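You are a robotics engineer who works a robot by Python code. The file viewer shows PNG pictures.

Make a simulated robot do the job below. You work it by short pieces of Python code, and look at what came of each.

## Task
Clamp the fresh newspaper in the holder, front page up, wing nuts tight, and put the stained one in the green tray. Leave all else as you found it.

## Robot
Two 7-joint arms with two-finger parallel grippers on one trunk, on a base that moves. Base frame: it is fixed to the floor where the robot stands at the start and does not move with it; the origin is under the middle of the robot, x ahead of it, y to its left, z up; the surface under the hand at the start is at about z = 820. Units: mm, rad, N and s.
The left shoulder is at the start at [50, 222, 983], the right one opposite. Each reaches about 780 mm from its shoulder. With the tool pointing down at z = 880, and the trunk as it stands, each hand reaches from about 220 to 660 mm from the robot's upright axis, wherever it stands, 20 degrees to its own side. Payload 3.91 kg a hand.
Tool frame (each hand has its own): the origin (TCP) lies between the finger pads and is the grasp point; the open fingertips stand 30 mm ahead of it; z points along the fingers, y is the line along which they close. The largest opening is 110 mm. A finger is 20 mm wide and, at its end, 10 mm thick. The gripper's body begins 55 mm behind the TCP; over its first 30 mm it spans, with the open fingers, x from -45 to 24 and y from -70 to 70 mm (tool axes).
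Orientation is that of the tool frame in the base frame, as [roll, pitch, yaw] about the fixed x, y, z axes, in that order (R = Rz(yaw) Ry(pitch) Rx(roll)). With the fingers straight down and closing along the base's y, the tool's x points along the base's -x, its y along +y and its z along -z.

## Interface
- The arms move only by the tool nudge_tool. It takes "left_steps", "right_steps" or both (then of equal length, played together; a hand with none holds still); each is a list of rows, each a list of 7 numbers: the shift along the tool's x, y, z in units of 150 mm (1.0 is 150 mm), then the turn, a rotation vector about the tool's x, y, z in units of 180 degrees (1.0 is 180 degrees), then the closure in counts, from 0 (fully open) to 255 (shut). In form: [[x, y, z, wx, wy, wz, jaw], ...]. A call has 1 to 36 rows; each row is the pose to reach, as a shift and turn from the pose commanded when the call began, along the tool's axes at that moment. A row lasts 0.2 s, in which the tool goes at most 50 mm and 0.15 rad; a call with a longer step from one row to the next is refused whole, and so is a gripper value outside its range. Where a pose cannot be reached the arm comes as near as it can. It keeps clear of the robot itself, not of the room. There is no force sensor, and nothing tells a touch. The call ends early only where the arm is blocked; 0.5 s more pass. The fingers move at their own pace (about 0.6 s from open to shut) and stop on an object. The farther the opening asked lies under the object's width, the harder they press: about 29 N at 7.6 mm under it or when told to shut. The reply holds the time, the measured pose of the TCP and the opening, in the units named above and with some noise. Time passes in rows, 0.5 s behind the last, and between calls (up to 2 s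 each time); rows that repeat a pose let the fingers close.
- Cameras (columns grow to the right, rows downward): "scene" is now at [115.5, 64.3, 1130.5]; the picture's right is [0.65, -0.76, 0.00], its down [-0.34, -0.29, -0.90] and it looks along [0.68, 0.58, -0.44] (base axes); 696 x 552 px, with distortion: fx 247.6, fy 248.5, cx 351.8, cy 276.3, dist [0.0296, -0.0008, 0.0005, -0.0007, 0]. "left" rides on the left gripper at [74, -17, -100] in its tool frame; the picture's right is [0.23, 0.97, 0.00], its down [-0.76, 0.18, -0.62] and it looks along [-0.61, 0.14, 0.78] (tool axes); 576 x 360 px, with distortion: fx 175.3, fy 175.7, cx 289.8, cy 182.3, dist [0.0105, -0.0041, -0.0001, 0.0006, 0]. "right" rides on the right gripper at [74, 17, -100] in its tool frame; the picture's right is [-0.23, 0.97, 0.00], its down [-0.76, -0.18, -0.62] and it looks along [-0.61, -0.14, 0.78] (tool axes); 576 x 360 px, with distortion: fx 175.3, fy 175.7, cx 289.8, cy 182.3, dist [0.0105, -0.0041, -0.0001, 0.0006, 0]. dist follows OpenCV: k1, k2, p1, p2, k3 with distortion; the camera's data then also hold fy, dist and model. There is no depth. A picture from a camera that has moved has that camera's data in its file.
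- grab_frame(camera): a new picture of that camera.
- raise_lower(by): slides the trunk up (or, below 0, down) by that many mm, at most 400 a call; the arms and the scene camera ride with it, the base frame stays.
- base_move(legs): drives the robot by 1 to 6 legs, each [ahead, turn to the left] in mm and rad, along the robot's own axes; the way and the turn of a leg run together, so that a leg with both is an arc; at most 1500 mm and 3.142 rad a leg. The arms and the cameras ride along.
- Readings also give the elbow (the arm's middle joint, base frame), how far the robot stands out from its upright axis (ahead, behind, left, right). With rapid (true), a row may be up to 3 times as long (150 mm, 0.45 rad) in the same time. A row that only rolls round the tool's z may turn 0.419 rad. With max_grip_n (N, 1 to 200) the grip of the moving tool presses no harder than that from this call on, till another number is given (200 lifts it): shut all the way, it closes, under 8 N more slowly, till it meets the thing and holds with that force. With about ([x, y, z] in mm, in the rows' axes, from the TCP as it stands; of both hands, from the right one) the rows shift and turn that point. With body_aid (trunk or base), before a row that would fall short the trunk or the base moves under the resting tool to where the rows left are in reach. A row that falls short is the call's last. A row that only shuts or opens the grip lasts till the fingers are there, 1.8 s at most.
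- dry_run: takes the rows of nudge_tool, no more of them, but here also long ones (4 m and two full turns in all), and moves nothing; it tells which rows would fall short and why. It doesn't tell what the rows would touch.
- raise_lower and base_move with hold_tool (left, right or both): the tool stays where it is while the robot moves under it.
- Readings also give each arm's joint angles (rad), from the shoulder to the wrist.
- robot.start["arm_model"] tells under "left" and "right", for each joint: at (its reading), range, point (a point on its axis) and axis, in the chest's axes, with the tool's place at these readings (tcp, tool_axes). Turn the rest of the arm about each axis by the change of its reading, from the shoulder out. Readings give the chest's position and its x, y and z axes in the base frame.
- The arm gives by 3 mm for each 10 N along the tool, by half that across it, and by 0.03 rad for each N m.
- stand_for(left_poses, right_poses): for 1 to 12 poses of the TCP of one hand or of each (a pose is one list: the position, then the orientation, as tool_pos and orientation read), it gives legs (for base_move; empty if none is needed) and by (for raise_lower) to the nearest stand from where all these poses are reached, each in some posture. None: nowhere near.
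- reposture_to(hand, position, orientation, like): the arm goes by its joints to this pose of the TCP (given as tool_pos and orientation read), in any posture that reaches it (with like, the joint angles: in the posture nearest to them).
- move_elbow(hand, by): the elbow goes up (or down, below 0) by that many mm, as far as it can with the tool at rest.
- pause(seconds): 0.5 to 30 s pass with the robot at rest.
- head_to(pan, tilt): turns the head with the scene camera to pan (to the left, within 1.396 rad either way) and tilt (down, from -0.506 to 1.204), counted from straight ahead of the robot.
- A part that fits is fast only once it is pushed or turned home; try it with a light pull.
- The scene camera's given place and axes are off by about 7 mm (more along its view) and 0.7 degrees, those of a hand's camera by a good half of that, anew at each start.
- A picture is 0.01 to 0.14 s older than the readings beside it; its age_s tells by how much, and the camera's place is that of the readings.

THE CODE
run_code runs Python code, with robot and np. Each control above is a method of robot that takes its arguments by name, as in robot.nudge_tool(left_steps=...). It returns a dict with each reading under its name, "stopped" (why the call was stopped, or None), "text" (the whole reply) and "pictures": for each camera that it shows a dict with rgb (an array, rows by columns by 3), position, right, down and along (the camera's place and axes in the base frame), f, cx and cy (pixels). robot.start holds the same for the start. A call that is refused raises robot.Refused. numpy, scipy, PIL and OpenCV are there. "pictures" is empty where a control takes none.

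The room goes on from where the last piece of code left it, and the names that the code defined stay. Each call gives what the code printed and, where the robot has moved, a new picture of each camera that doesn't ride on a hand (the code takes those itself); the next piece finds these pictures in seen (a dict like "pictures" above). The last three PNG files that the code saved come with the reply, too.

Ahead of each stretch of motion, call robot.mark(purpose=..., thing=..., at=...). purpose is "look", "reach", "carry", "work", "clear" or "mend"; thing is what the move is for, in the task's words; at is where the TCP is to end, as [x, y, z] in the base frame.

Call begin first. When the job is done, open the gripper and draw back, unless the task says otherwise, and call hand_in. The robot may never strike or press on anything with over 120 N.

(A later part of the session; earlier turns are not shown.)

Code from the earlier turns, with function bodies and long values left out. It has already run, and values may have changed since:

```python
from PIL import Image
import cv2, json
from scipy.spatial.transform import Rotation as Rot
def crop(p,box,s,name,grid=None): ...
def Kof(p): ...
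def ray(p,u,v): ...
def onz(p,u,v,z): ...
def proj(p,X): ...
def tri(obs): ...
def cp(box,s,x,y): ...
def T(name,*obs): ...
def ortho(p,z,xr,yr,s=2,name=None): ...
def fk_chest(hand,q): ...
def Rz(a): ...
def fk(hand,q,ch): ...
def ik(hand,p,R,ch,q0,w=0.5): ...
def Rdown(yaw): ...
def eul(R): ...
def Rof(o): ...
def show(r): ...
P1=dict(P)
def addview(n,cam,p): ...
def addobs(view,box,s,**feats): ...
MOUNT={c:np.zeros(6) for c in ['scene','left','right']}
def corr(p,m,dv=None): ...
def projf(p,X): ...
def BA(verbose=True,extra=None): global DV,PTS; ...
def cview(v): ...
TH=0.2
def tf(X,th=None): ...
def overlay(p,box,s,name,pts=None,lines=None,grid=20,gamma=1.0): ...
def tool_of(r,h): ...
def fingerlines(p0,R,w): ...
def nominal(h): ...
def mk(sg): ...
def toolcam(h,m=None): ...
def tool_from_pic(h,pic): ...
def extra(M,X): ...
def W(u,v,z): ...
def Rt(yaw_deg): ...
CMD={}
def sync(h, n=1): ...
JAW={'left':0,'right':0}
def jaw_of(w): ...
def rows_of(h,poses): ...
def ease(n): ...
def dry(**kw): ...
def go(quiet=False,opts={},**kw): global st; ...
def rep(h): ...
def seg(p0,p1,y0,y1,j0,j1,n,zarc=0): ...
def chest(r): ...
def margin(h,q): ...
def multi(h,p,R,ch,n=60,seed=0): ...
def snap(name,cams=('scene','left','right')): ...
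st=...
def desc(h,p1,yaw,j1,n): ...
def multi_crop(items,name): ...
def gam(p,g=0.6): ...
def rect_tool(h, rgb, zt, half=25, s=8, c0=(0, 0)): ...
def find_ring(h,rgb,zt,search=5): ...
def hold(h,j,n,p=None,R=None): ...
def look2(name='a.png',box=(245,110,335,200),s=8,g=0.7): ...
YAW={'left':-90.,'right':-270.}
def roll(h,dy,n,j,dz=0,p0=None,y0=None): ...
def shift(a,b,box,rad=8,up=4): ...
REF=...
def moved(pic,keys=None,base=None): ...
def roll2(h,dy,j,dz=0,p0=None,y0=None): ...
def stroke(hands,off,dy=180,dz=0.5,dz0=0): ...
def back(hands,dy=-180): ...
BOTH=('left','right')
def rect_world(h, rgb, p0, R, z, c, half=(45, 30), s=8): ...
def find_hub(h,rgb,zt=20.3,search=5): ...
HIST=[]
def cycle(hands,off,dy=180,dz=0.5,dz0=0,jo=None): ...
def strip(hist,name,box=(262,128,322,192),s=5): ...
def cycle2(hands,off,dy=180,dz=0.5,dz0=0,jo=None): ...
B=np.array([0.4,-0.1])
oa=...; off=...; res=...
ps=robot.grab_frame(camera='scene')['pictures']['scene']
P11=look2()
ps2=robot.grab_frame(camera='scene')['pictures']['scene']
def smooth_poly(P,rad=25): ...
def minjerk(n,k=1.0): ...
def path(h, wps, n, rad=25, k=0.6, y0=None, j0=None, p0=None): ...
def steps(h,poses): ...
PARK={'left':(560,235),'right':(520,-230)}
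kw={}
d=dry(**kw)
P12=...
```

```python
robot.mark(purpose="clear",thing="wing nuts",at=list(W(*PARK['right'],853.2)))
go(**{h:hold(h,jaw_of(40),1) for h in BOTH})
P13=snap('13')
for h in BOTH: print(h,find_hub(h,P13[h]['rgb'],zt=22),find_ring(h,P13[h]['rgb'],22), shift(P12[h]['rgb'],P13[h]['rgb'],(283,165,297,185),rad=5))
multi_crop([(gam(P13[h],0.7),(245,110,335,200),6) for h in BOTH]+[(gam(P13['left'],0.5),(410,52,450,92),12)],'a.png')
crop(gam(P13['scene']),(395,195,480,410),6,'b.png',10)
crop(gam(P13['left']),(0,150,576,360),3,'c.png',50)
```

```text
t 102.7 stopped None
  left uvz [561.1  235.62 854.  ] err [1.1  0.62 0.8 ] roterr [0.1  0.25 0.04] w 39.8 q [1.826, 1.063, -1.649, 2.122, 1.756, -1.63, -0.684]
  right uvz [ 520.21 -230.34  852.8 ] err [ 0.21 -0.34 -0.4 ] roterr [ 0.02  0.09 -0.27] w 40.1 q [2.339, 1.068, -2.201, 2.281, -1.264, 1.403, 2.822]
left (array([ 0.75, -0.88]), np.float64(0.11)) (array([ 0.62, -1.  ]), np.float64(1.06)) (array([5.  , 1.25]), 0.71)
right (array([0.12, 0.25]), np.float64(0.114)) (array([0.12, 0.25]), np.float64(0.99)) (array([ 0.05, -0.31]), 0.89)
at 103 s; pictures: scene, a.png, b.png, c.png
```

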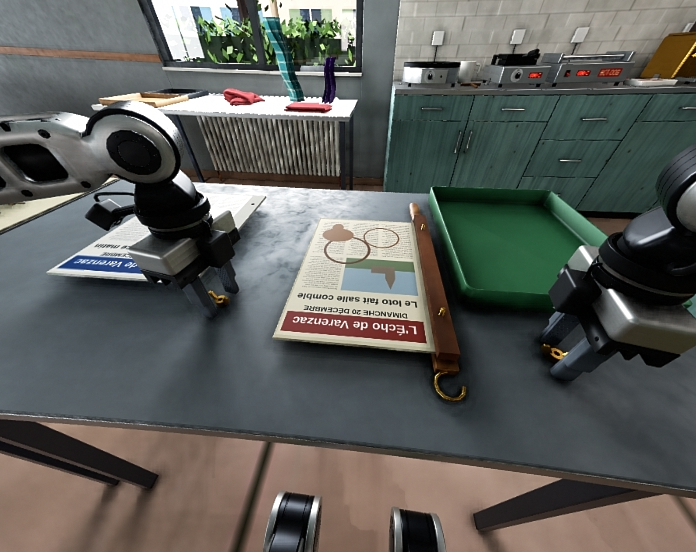

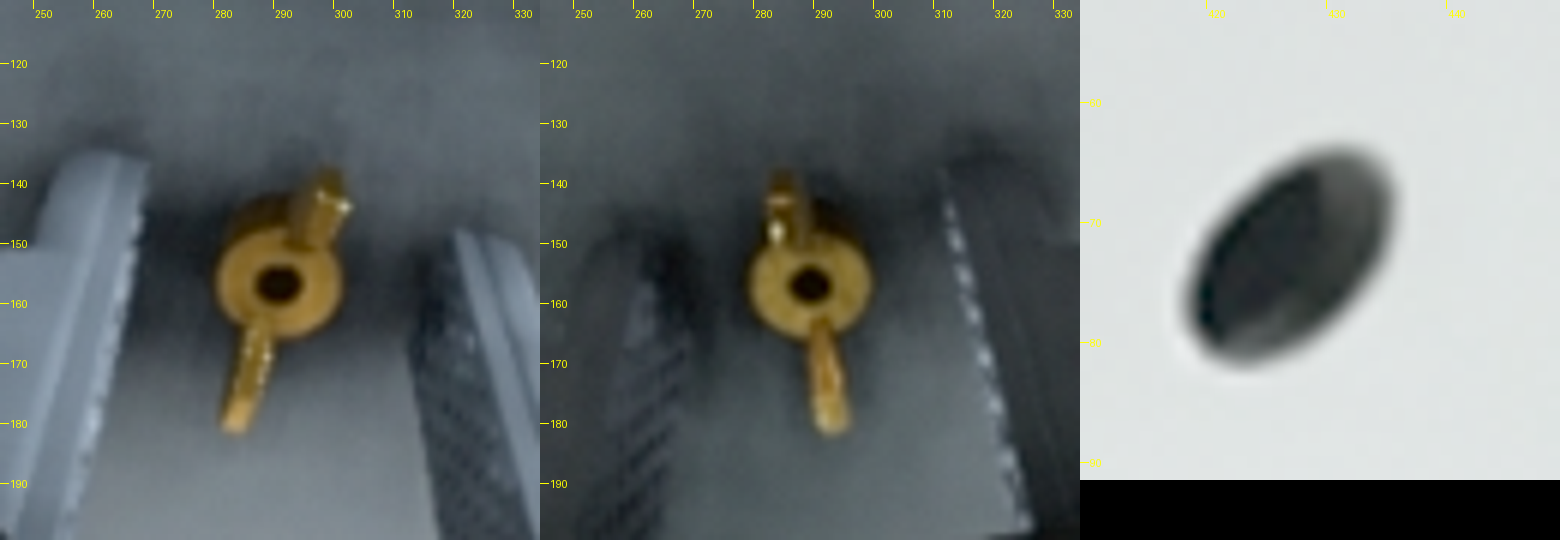

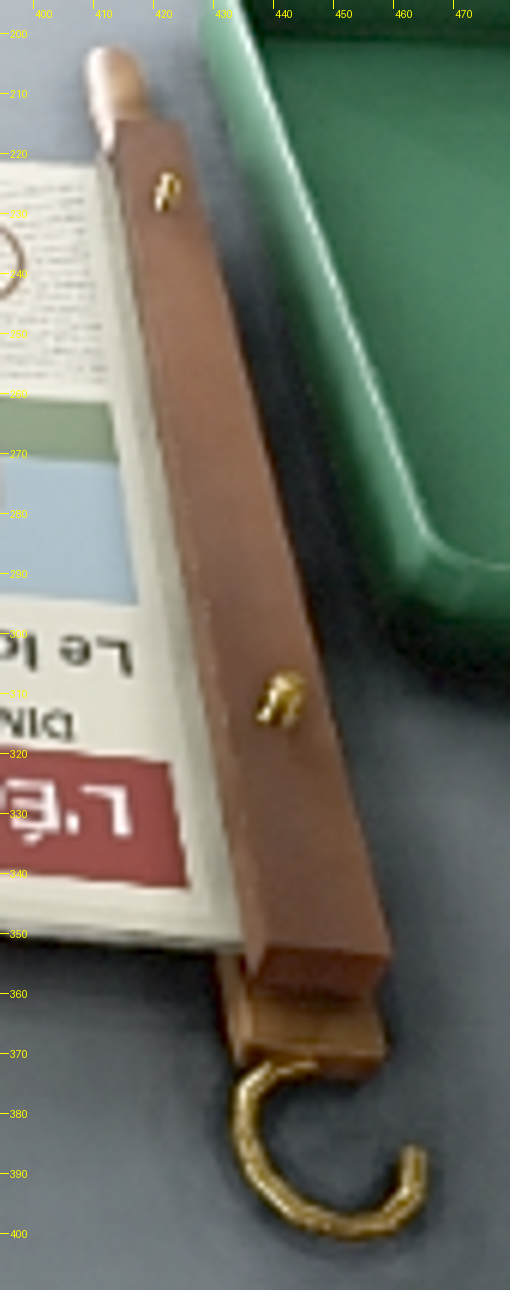

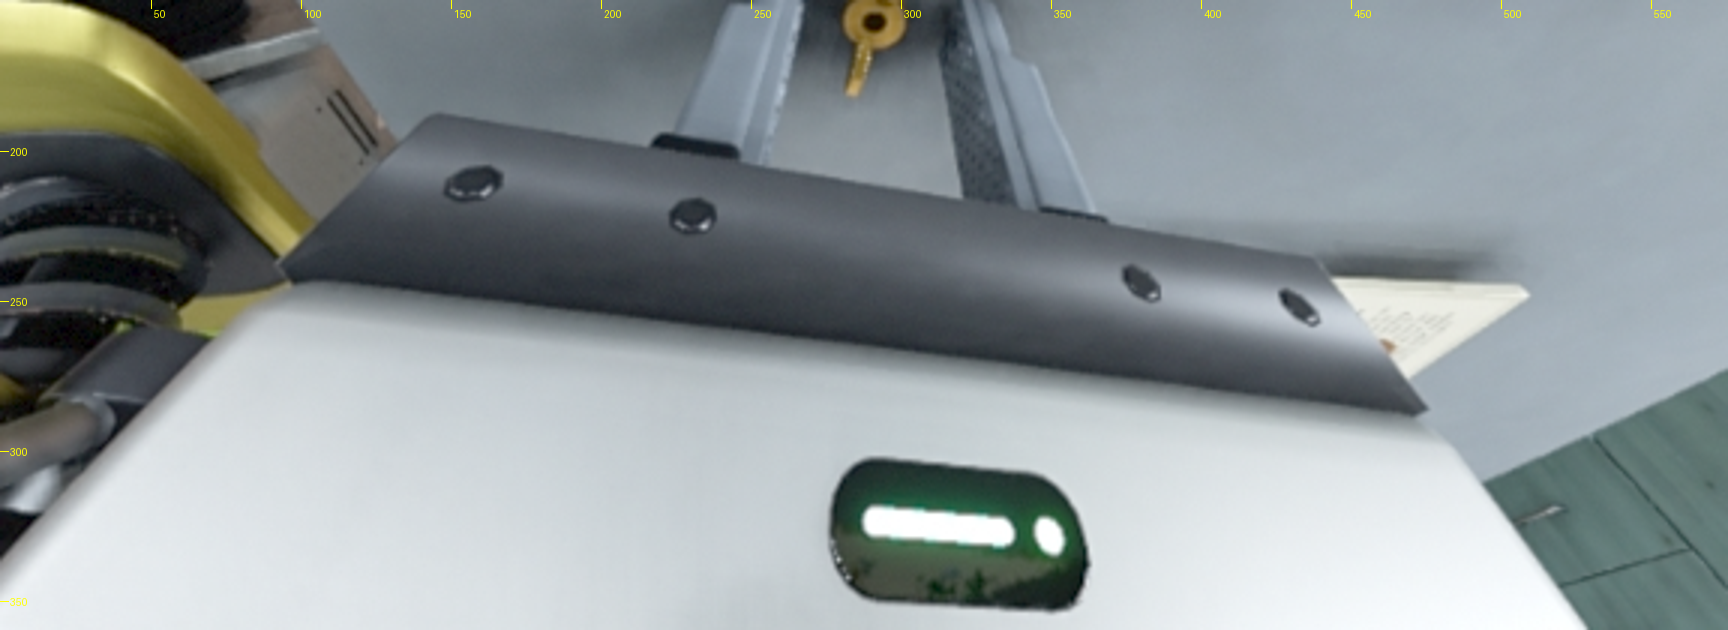

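```python
NUTPARK={h:(CMD[h][0].copy(),YAW[h]) for h in BOTH}
pl=path('left',[(W(560,235,915),-92,jaw_of(40)),(W(660.4,-89.2,925),-3,jaw_of(40)),(W(660.4,-89.2,895),0.4,jaw_of(40))],22,rad=[25,20],k=0.3)
pr=path('right',[(W(520,-230,915),-278,jaw_of(45)),(W(620,-290,945),-270,jaw_of(80))],12,rad=[25])
pr=pr+[pr[-1]]*(len(pl)-len(pr))
print(steps('left',pl),steps('right',pr))
d=dry(left=pl,right=pr)
if 'every row' in d['text']:
    robot.mark(purpose="reach",thing="top bar of the holder",at=list(W(660.4,-89.2,869.5)))
    go(left=pl,right=pr);YAW['left']=0.4;YAW['right']=-270
    P14=snap('14')
    crop(gam(P14['left'],0.8),(140,0,440,220),5,'b.png',20);crop(gam(P14['right'],0.8),(0,0,576,260),3,'c.png',50)
```

```text
(np.float64(25.5), 0.122) (np.float64(23.8), 0.03)
every row is in reach
t 107.5 stopped None
  left uvz [659.41 -89.28 894.1 ] err [-0.99 -0.08 -0.9 ] roterr [ 0.03  0.17 -0.14] w 39.8 q [1.923, -0.148, -1.768, 1.019, 2.0, -1.553, 1.134]
  right uvz [ 619.19 -291.73  943.8 ] err [-0.81 -1.73 -1.2 ] roterr [ 0.17  0.21 -0.01] w 80.1 q [2.351, 0.967, -2.105, 1.735, -1.138, 1.639, 2.238]
at 107 s; pictures: scene, b.png, c.png
```

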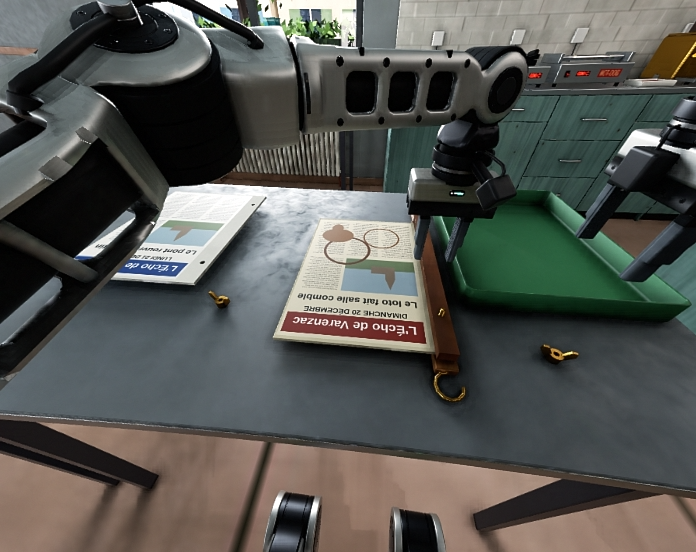

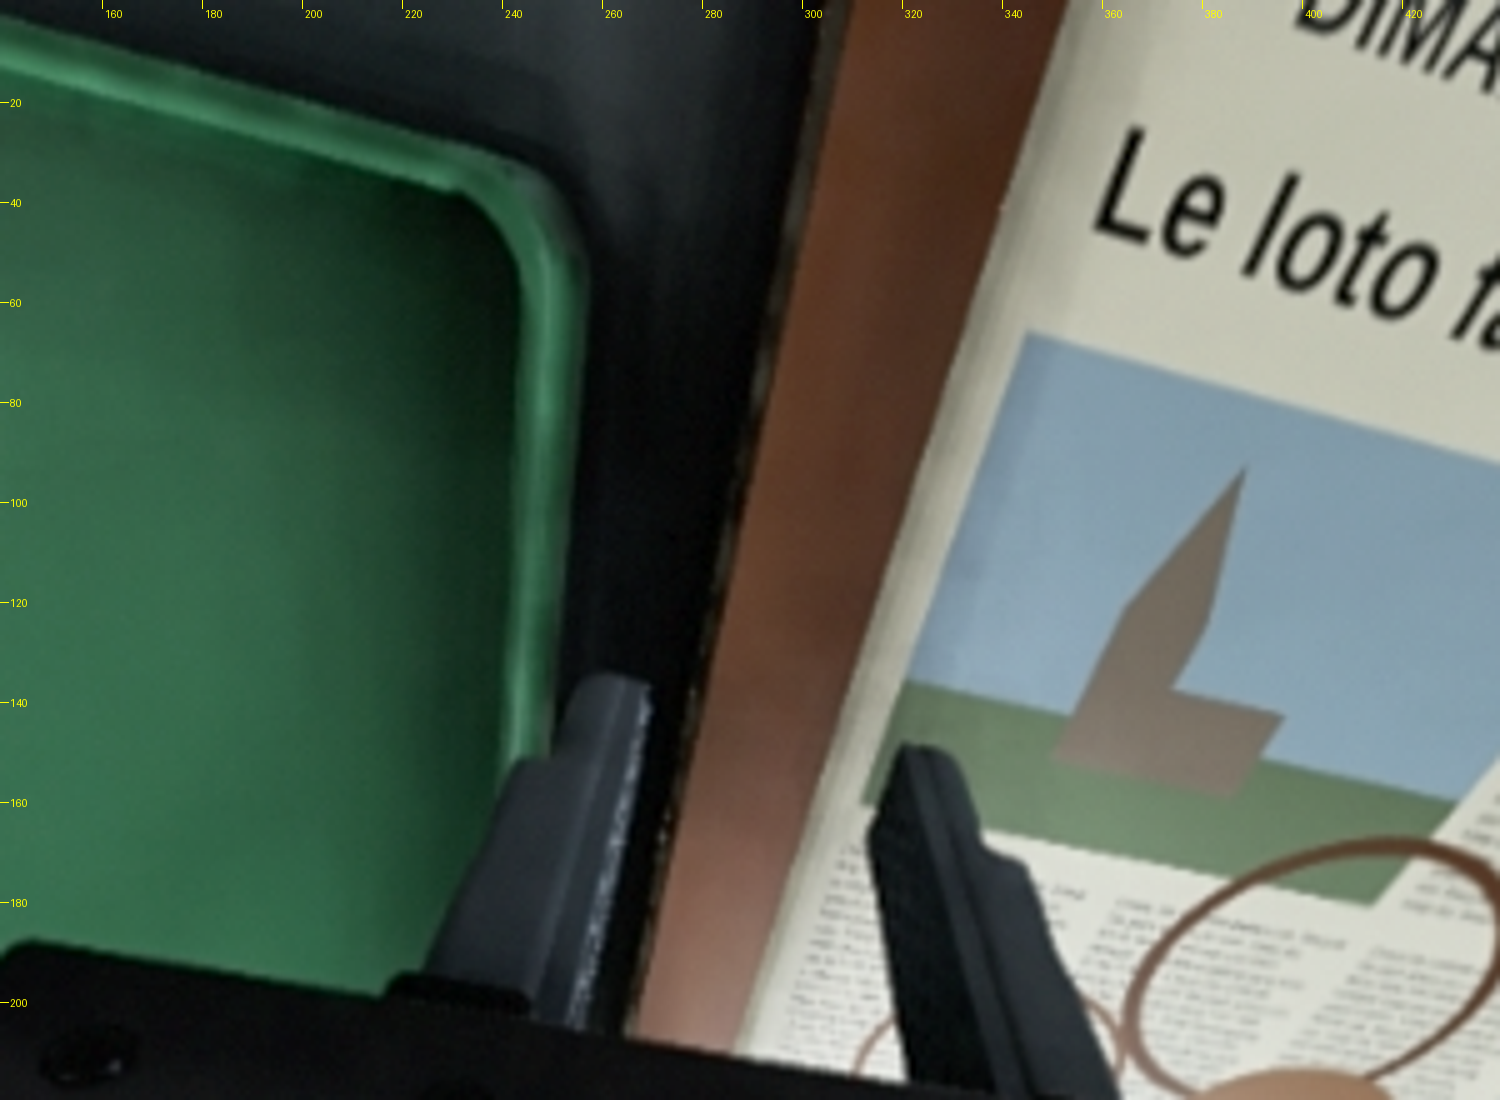

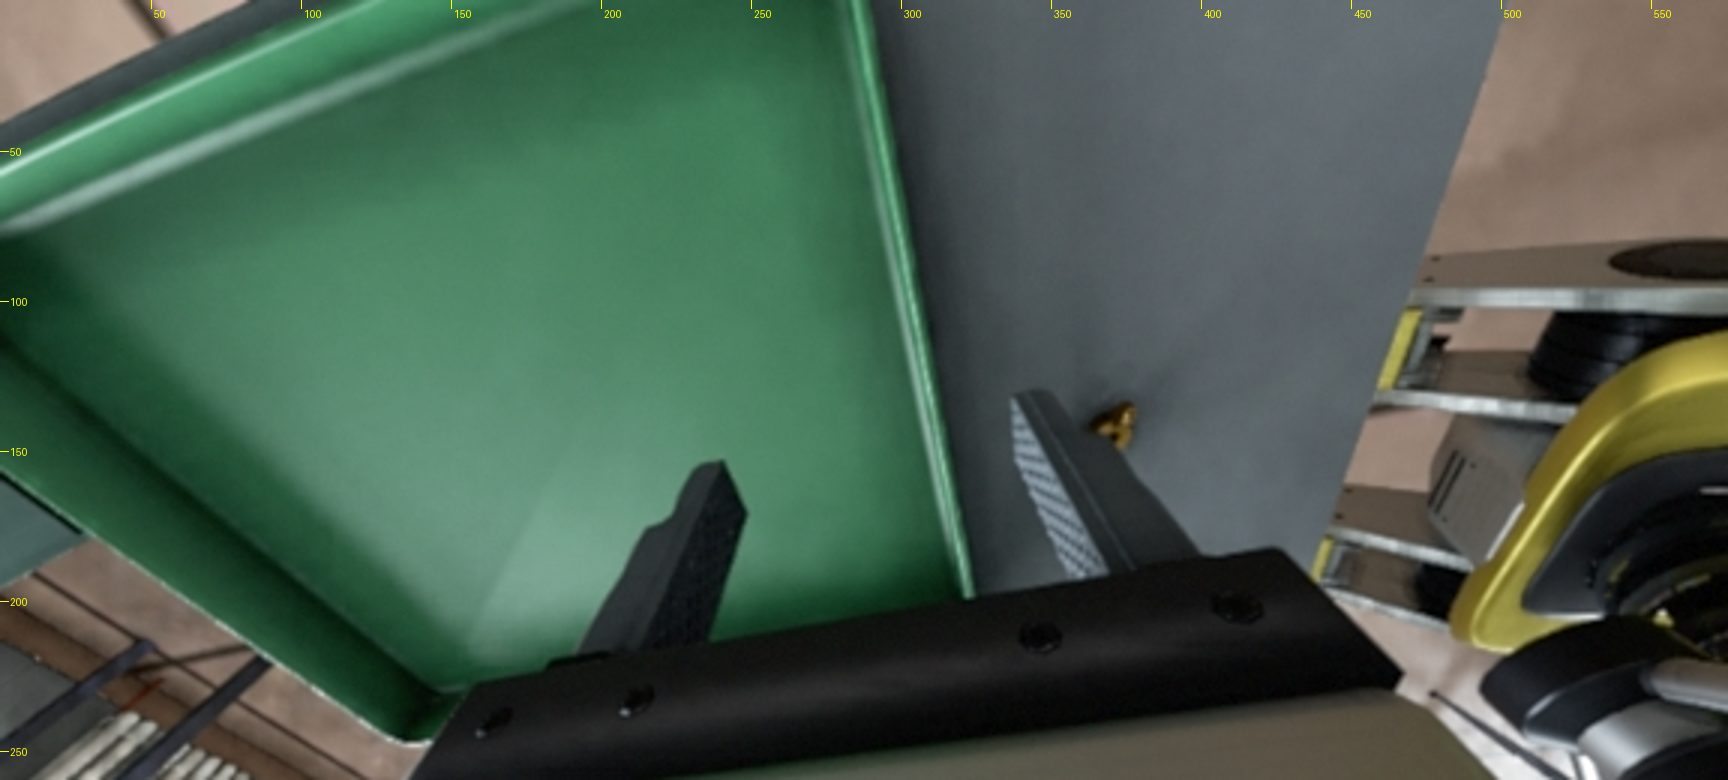

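```python
def camat(h,pic,p0=None,R=None):
    # hand camera at a given (commanded) tool pose, calibrated
    p0=CMD[h][0] if p0 is None else p0;R=CMD[h][1] if R is None else R
    t=toolcam(h);q=dict(pic)
    q['position']=p0+R@t['position']
    for k in ('right','down','along'): q[k]=R@t[k]
    return q
def orthoT(p,z,ur,vr,s=4,name=None,g=None,gamma=0.7):
    us=ur[1]-np.arange(int((ur[1]-ur[0])*s))/s;vs=vr[1]-np.arange(int((vr[1]-vr[0])*s))/s
    U,V=np.meshgrid(us,vs,indexing='ij')
    X=np.c_[U.ravel(),V.ravel(),np.full(U.size,z)]@Rz(TH).T
    dep=(X-p['position'])@p['along'];dist=np.linalg.norm(X-p['position'],axis=1)
    uv=projf(p,X);uv[dep<0.35*dist]=-50
    im=cv2.remap(gam(p,gamma)['rgb'],uv[:,0].reshape(U.shape).astype('f4'),uv[:,1].reshape(U.shape).astype('f4'),cv2.INTER_CUBIC)
    im=np.ascontiguousarray(im);g=g or (50 if s<2.5 else 20 if s<6 else 10)
    for uu in range(int(np.ceil(ur[0]/g))*g,int(ur[1])+1,g):
        r_=int(round((ur[1]-uu)*s));cv2.line(im,(0,r_),(8,r_),(255,255,0));cv2.putText(im,str(uu),(10,r_+4),0,0.38,(255,255,0))
        for vv in range(int(np.ceil(vr[0]/g))*g,int(vr[1])+1,g):
            cv2.circle(im,(int(round((vr[1]-vv)*s)),r_),1,(255,0,255),-1)
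    for vv in range(int(np.ceil(vr[0]/g))*g,int(vr[1])+1,g):
        c=int(round((vr[1]-vv)*s));cv2.line(im,(c,0),(c,8),(255,255,0));cv2.putText(im,str(vv),(c-14,20),0,0.38,(255,255,0))
    if name: Image.fromarray(im).save(name)
    return im
def hcat(ims,name):
    H=max(i.shape[0] for i in ims)
    Image.fromarray(np.hstack([np.pad(i,((0,H-i.shape[0]),(0,4),(0,0))) for i in ims])).save(name)
cl=camat('left',P14['left']);cr=camat('right',P14['right']);cs=corr(P14['scene'],MOUNT['scene'])
hcat([orthoT(cl,849,(560,740),(-150,-55),6),orthoT(cl,858,(560,740),(-190,-95),6)],'a.png')
hcat([orthoT(cr,858,(560,1000),(-450,-100),2),orthoT(corr(P1['scene'],MOUNT['scene']),858,(560,1000),(-450,-100),2)],'b.png')
```

```text
at 107 s; pictures: a.png, b.png
```

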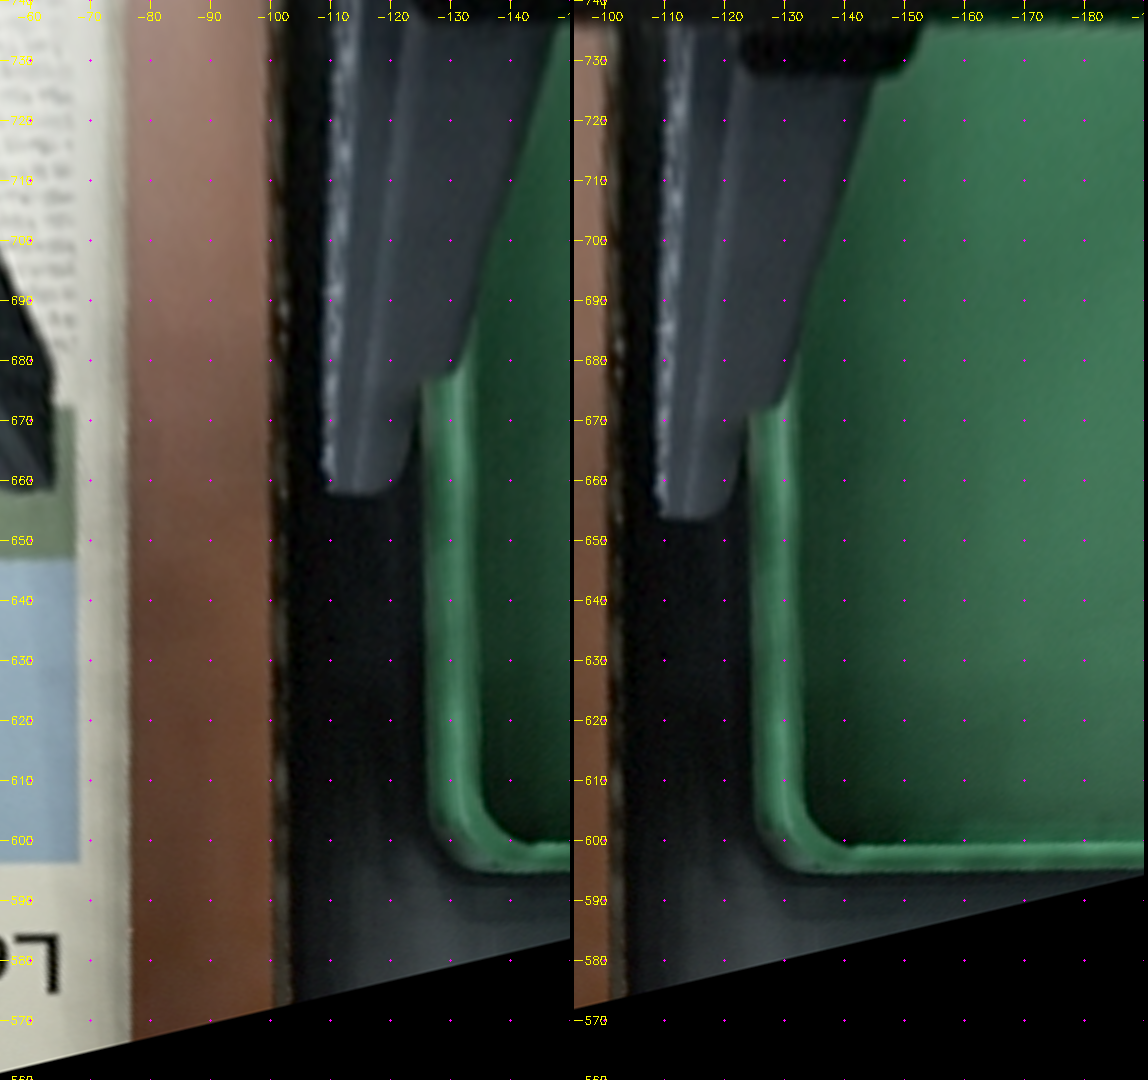

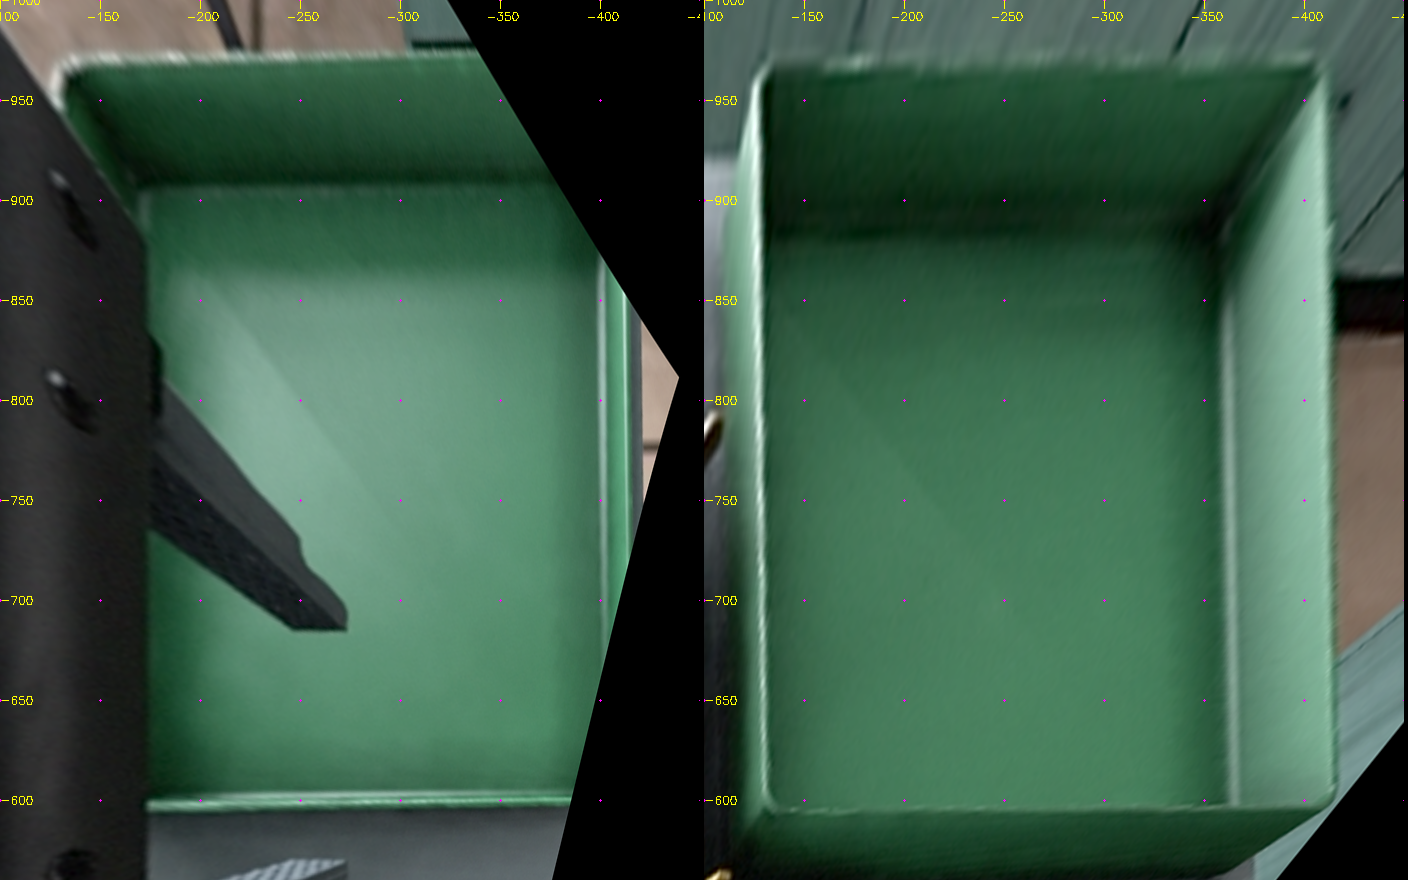

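```python
G=W(660.4,-88.3,869.5)
pl=path('left',[(G,0.4,jaw_of(37))],5)+[(G,Rt(0.4),255)]
go(left=pl)
P15=snap('15')
BARGRIP=dict(p=G.copy(),yaw=0.4,w=st['left_gripper_width'])
cl=camat('left',P15['left'])
hcat([orthoT(cl,849,(560,740),(-130,-50),6)],'a.png')
moved(P15['scene'],['hook','title','titleL'],base=P14['scene'])
```

```text
t 109.1 stopped None
  left uvz [658.92 -88.16 869.5 ] err [-1.48  0.14  0.  ] roterr [ 0.2   0.23 -0.14] w 23.3 q [1.88, -0.138, -1.785, 1.052, 1.967, -1.513, 1.148]
  hook px [ 0.01 -0.04] 0.98 mm [ 0.05 -0.03]
  title px [ 0.04 -0.1 ] 0.99 mm [ 0.17 -0.06]
  titleL px [-0.08 -0.11] 0.98 mm [0.17 0.17]
at 109 s; pictures: scene, a.png
```

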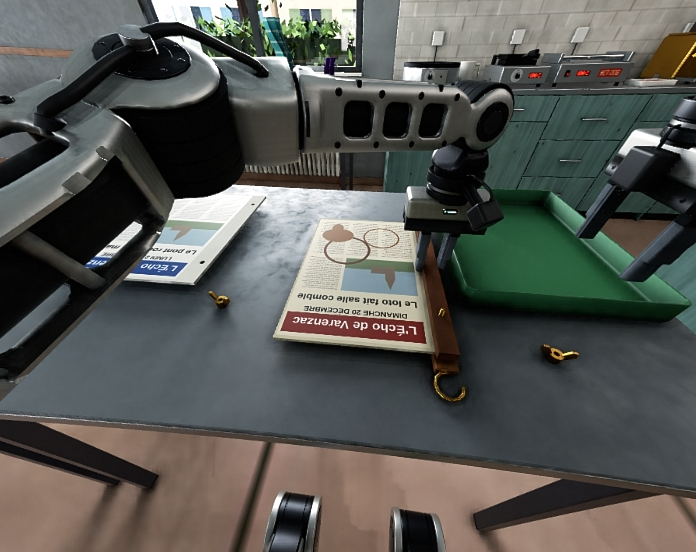

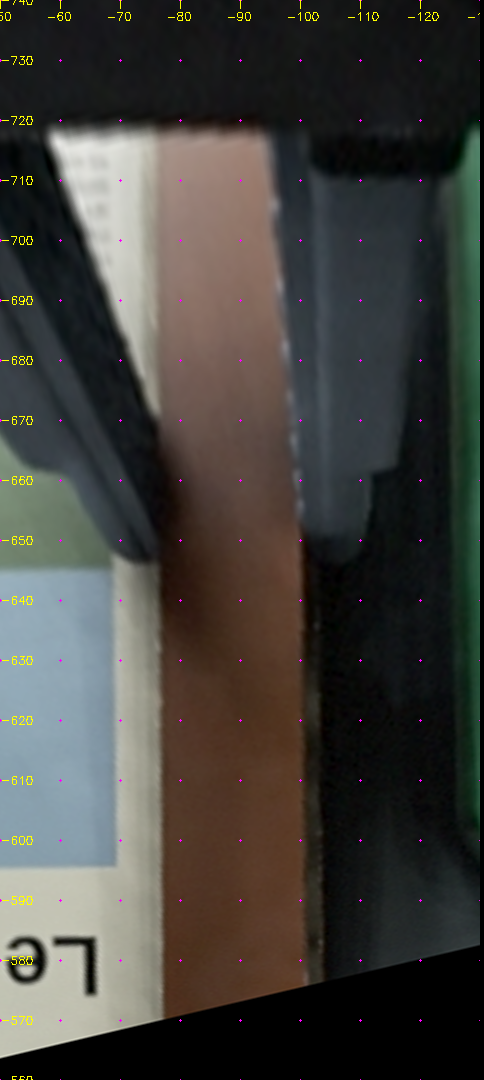

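```python
robot.mark(purpose="work",thing="top bar of the holder",at=list(W(660.4,-73.3,900)))
pl=[(W(660.4,-88.3+15.7*t,869.5),Rt(0.4),255) for t in minjerk(5)]
pl+=[(W(660.4,-73.3,869.5+32*t),Rt(0.4),255) for t in minjerk(8)]
go(left=pl)
P16=snap('16')
REF['hook']=((428,366,470,404),825)
def moved2(pic,base,keys,rad=20):
    c=cview('S1')
    for k in keys:
        box,z=REF[k];d,q=shift(base['rgb'],pic['rgb'],box,rad=rad);m=np.array([(box[0]+box[2])/2,(box[1]+box[3])/2])
        print(' ',k,'px',d,q,'mm',tf(onz(c,*(m+d),z)-onz(c,*m,z))[:2])
moved2(P16['scene'],P14['scene'],['hook','title','titleL','stain'])
crop(gam(P16['scene']),(255,195,490,410),6,'a.png',10)
```

```text
t 111.9 stopped None
  left uvz [660.5  -74.81 901.8 ] err [ 0.1  -1.51  0.3 ] roterr [ 0.09  0.23 -0.14] w 23.2 q [1.946, -0.094, -1.77, 1.079, 2.011, -1.555, 1.133]
  hook px [-13.39  -1.69] 0.78 mm [ 0.2  14.95]
  title px [-10.91  -1.56] 0.93 mm [ 0.9  14.38]
  titleL px [-10.57  -1.94] 0.96 mm [ 1.62 15.09]
  stain px [-6.64 -1.15] 0.95 mm [ 2.76 14.25]
at 112 s; pictures: scene, a.png
```

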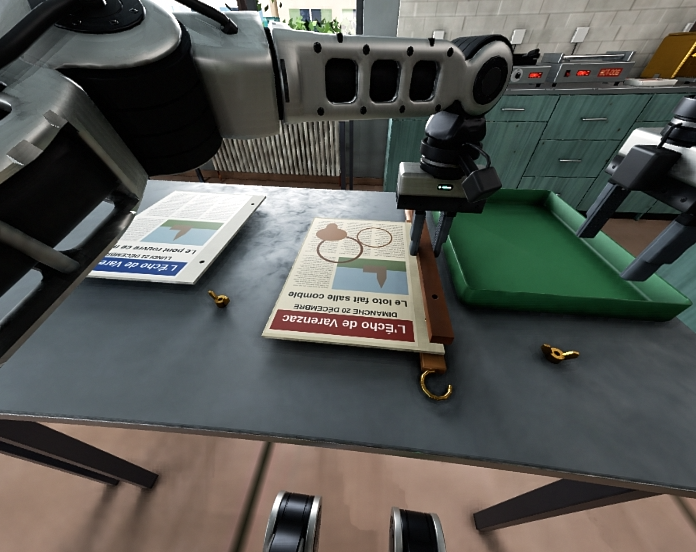

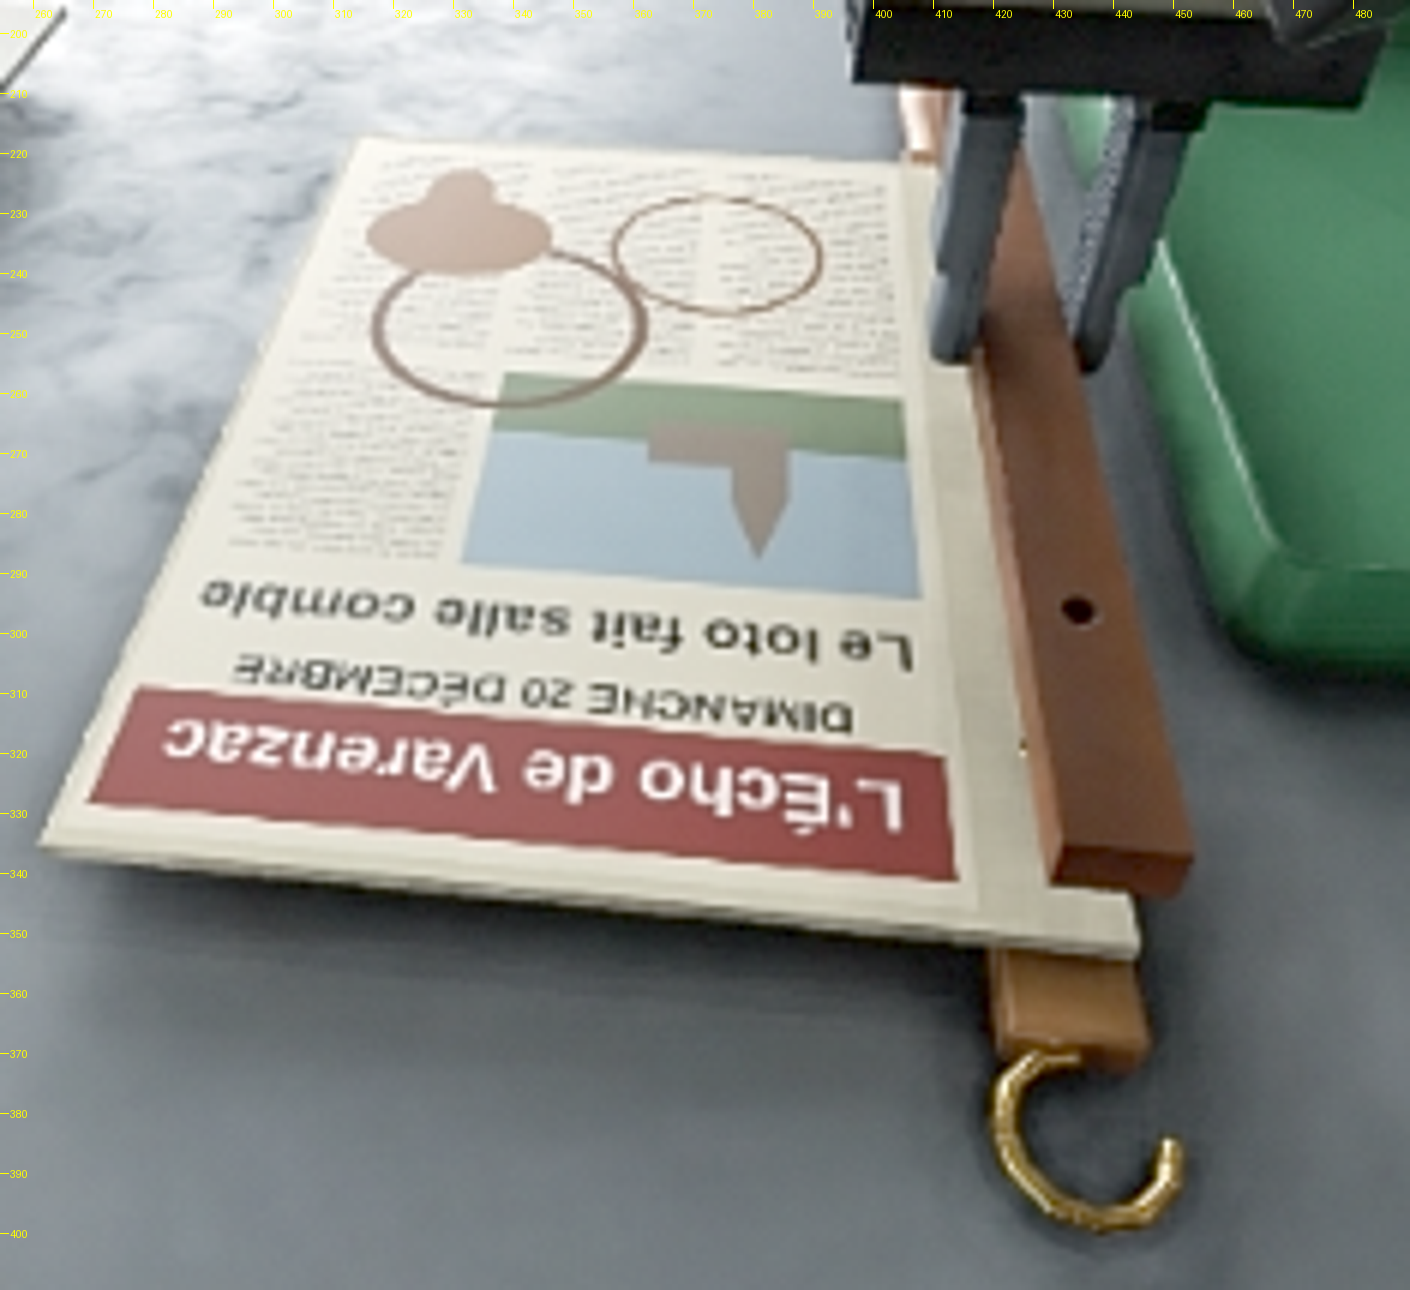

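```python
X,e=tri([(corr(P14['right'],MOUNT['right']),1462/3,635/3),(corr(P12['right'],MOUNT['right']),1600/3,618/3)]);print('pelvis corner',tf(X),e)
BP=W(759,222,853.2)
pl=path('left',[(W(700,60,905),0.4,255),(W(759,222,900),0.4,255),(BP,0.4,255)],18,rad=[40,25])
pl+=[(BP,Rt(0.4),255),(BP,Rt(0.4),jaw_of(38))]
pr=hold('right',JAW['right'],6)+path('right',[(W(630,-110,935),-269.6,jaw_of(90)),(W(630,-102,900),-269.6,jaw_of(90))],12,rad=[30])
pr=pr+[pr[-1]]*(len(pl)-len(pr))
print(steps('left',pl),steps('right',pr))
d=dry(left=pl,right=pr)
if 'every row' in d['text']:
    robot.mark(purpose="carry",thing="top bar of the holder",at=list(BP))
    go(left=pl,right=pr);YAW['right']=-269.6
    P17=snap('17')
    BARPARK=(BP.copy(),0.4)
    cl=camat('left',P17['left']);cr=camat('right',P17['right'])
    crop(gam(P17['left'],0.8),(0,0,576,260),3,'a.png',50);crop(gam(P17['right'],0.8),(0,0,576,260),3,'b.png',50)
    hcat([orthoT(cr,836.5,(470,850),(-150,-30),3.5),orthoT(cr,861,(470,850),(-150,-30),3.5)],'c.png')
```

```text
pelvis corner [153.   128.61 712.26] [1.4, 1.4]
(np.float64(31.7), 0.0) (np.float64(28.8), 0.001)
every row is in reach
t 116.2 stopped None
  left uvz [758.72 220.97 853.6 ] err [-0.28 -1.03  0.4 ] roterr [ 0.2   0.23 -0.14] w 37.9 q [1.831, 0.525, -1.855, 1.122, 1.838, -1.539, 0.565]
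  right uvz [ 629.54 -102.72  899.8 ] err [-0.46 -0.72 -0.2 ] roterr [-0.29  0.09  0.1 ] w 89.2 q [2.176, 0.483, -2.019, 1.709, -1.056, 1.388, 2.616]
at 116 s; pictures: scene, a.png, b.png, c.png
```

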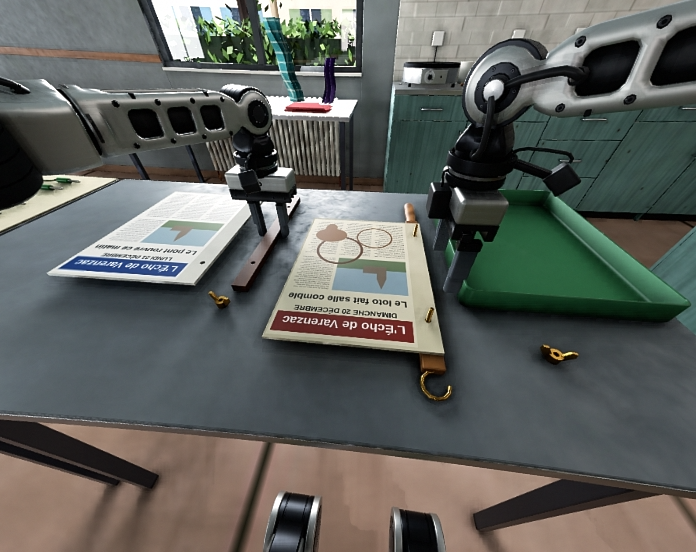

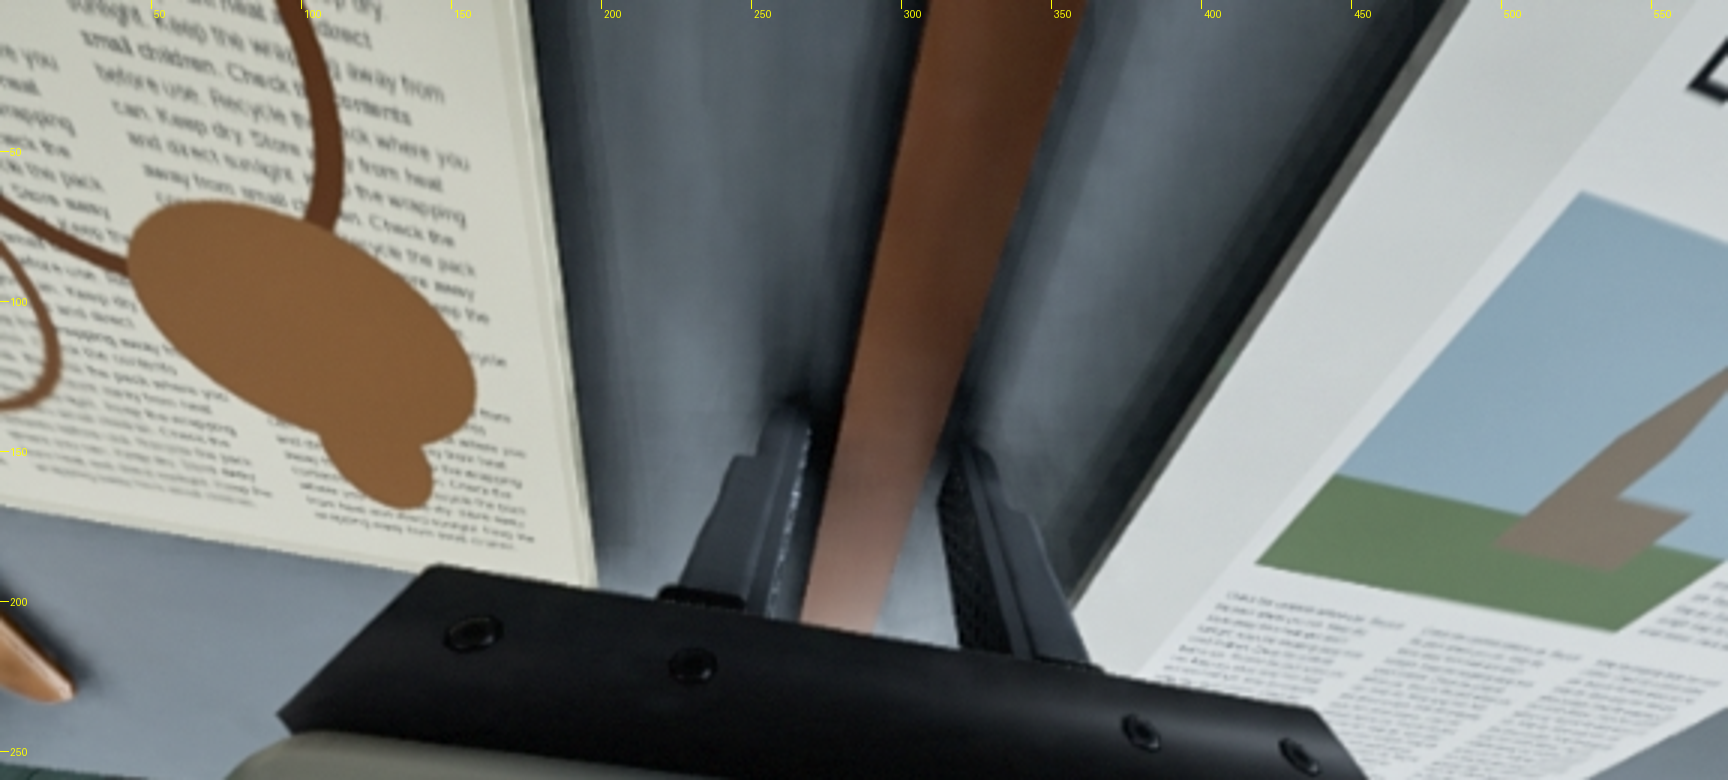

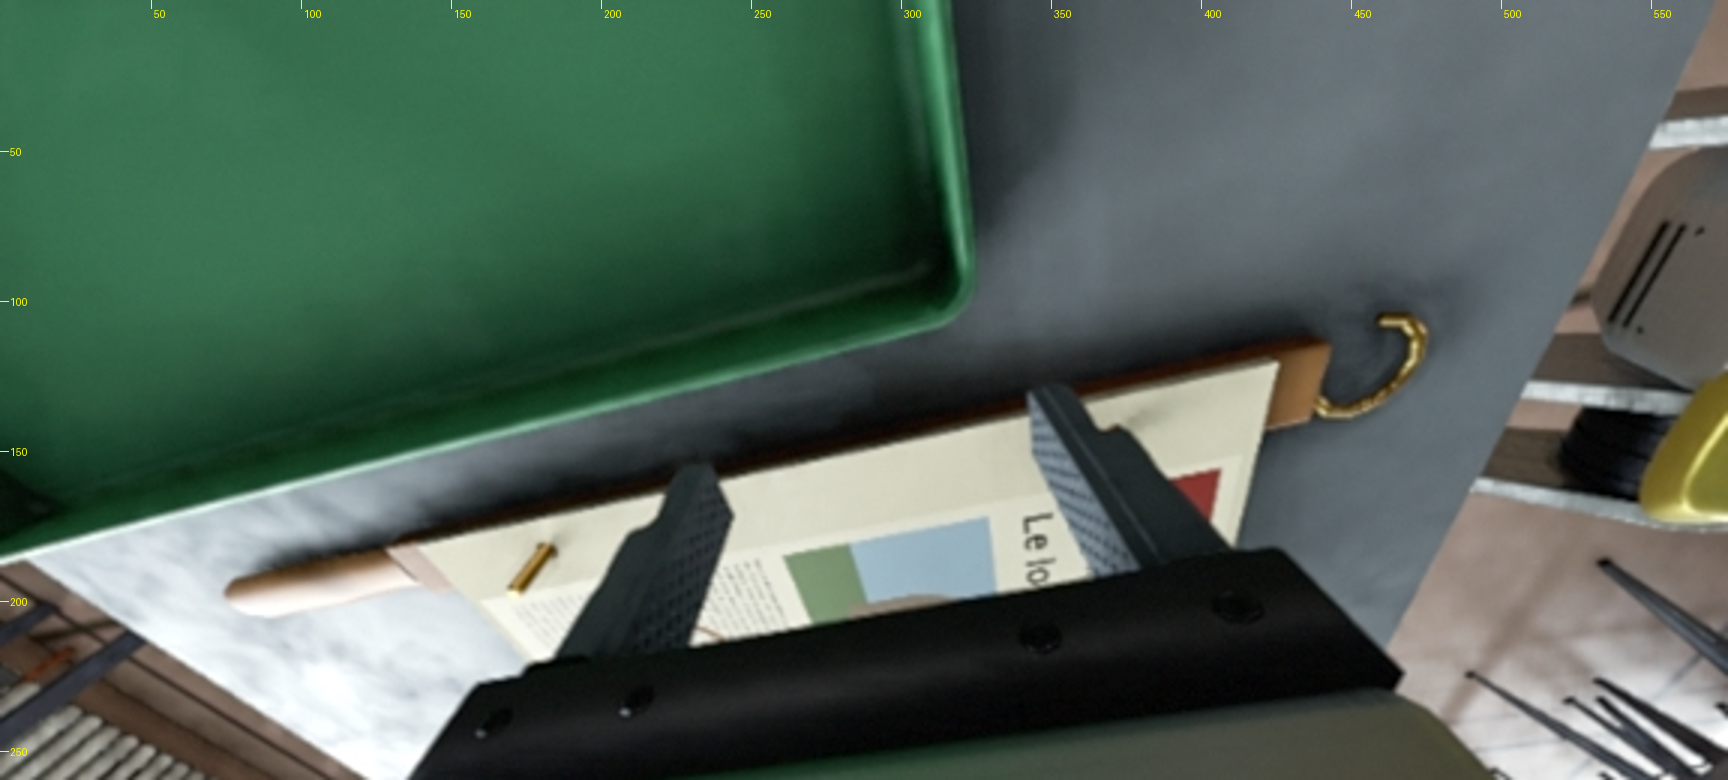

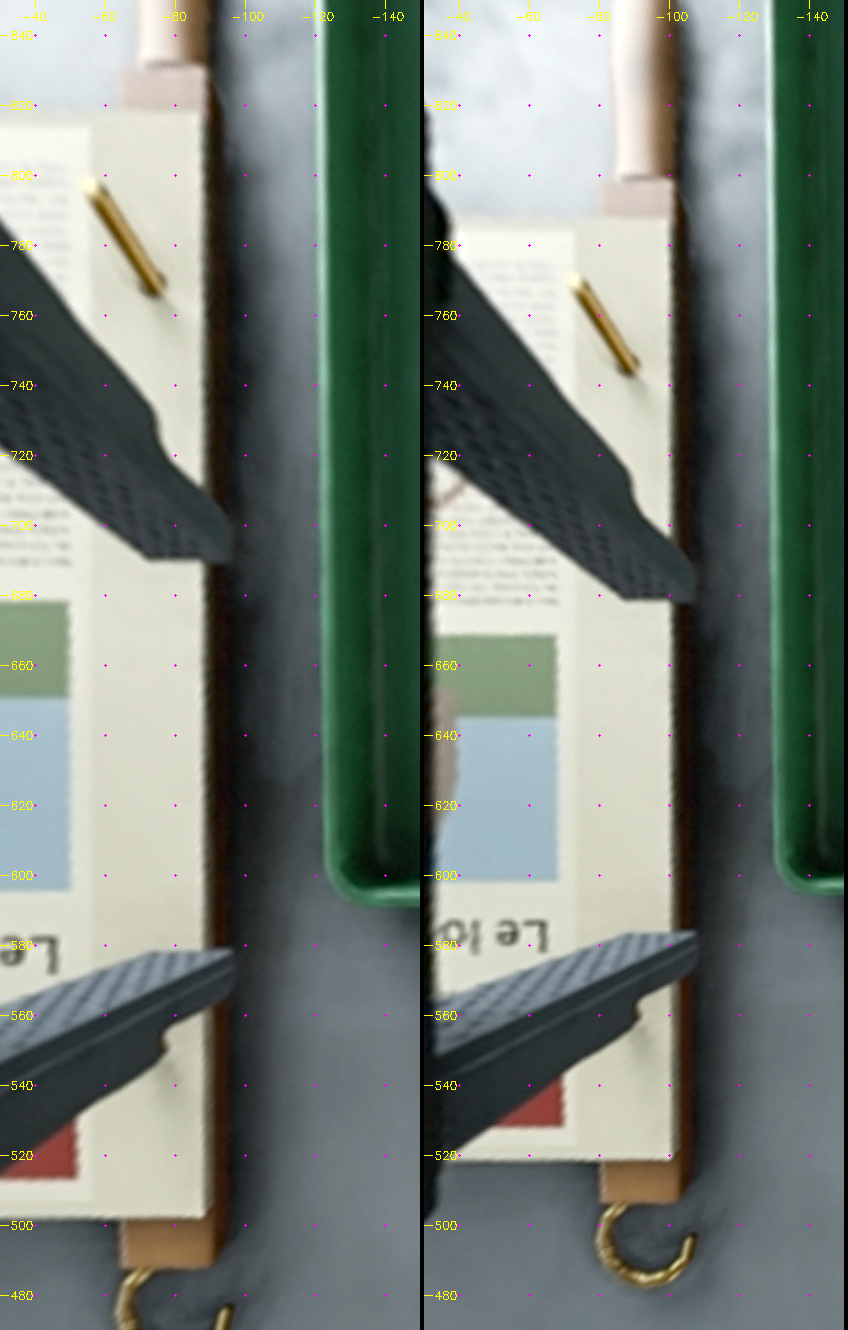

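```python
X,e=tri([(corr(P14['right'],MOUNT['right']),1452/3,625/3),(cr,1642/3,500/3),(corr(P12['right'],MOUNT['right']),1580/3,590/3)]);print('pelvis corner',tf(X),e)
hcat([orthoT(cl,836.5,(660,830),(120,240),6),orthoT(cl,844.5,(660,830),(240,330),6)],'a.png')
crop(gam(P17['scene']),(255,300,460,410),7,'b.png',10)
crop(gam(P17['right'],0.6),(150,165,210,215),14,'c.png',10)
```

```text
pelvis corner [121.86 157.3  677.85] [2.4, 5.4, 6.9]
at 116 s; pictures: a.png, b.png, c.png
```

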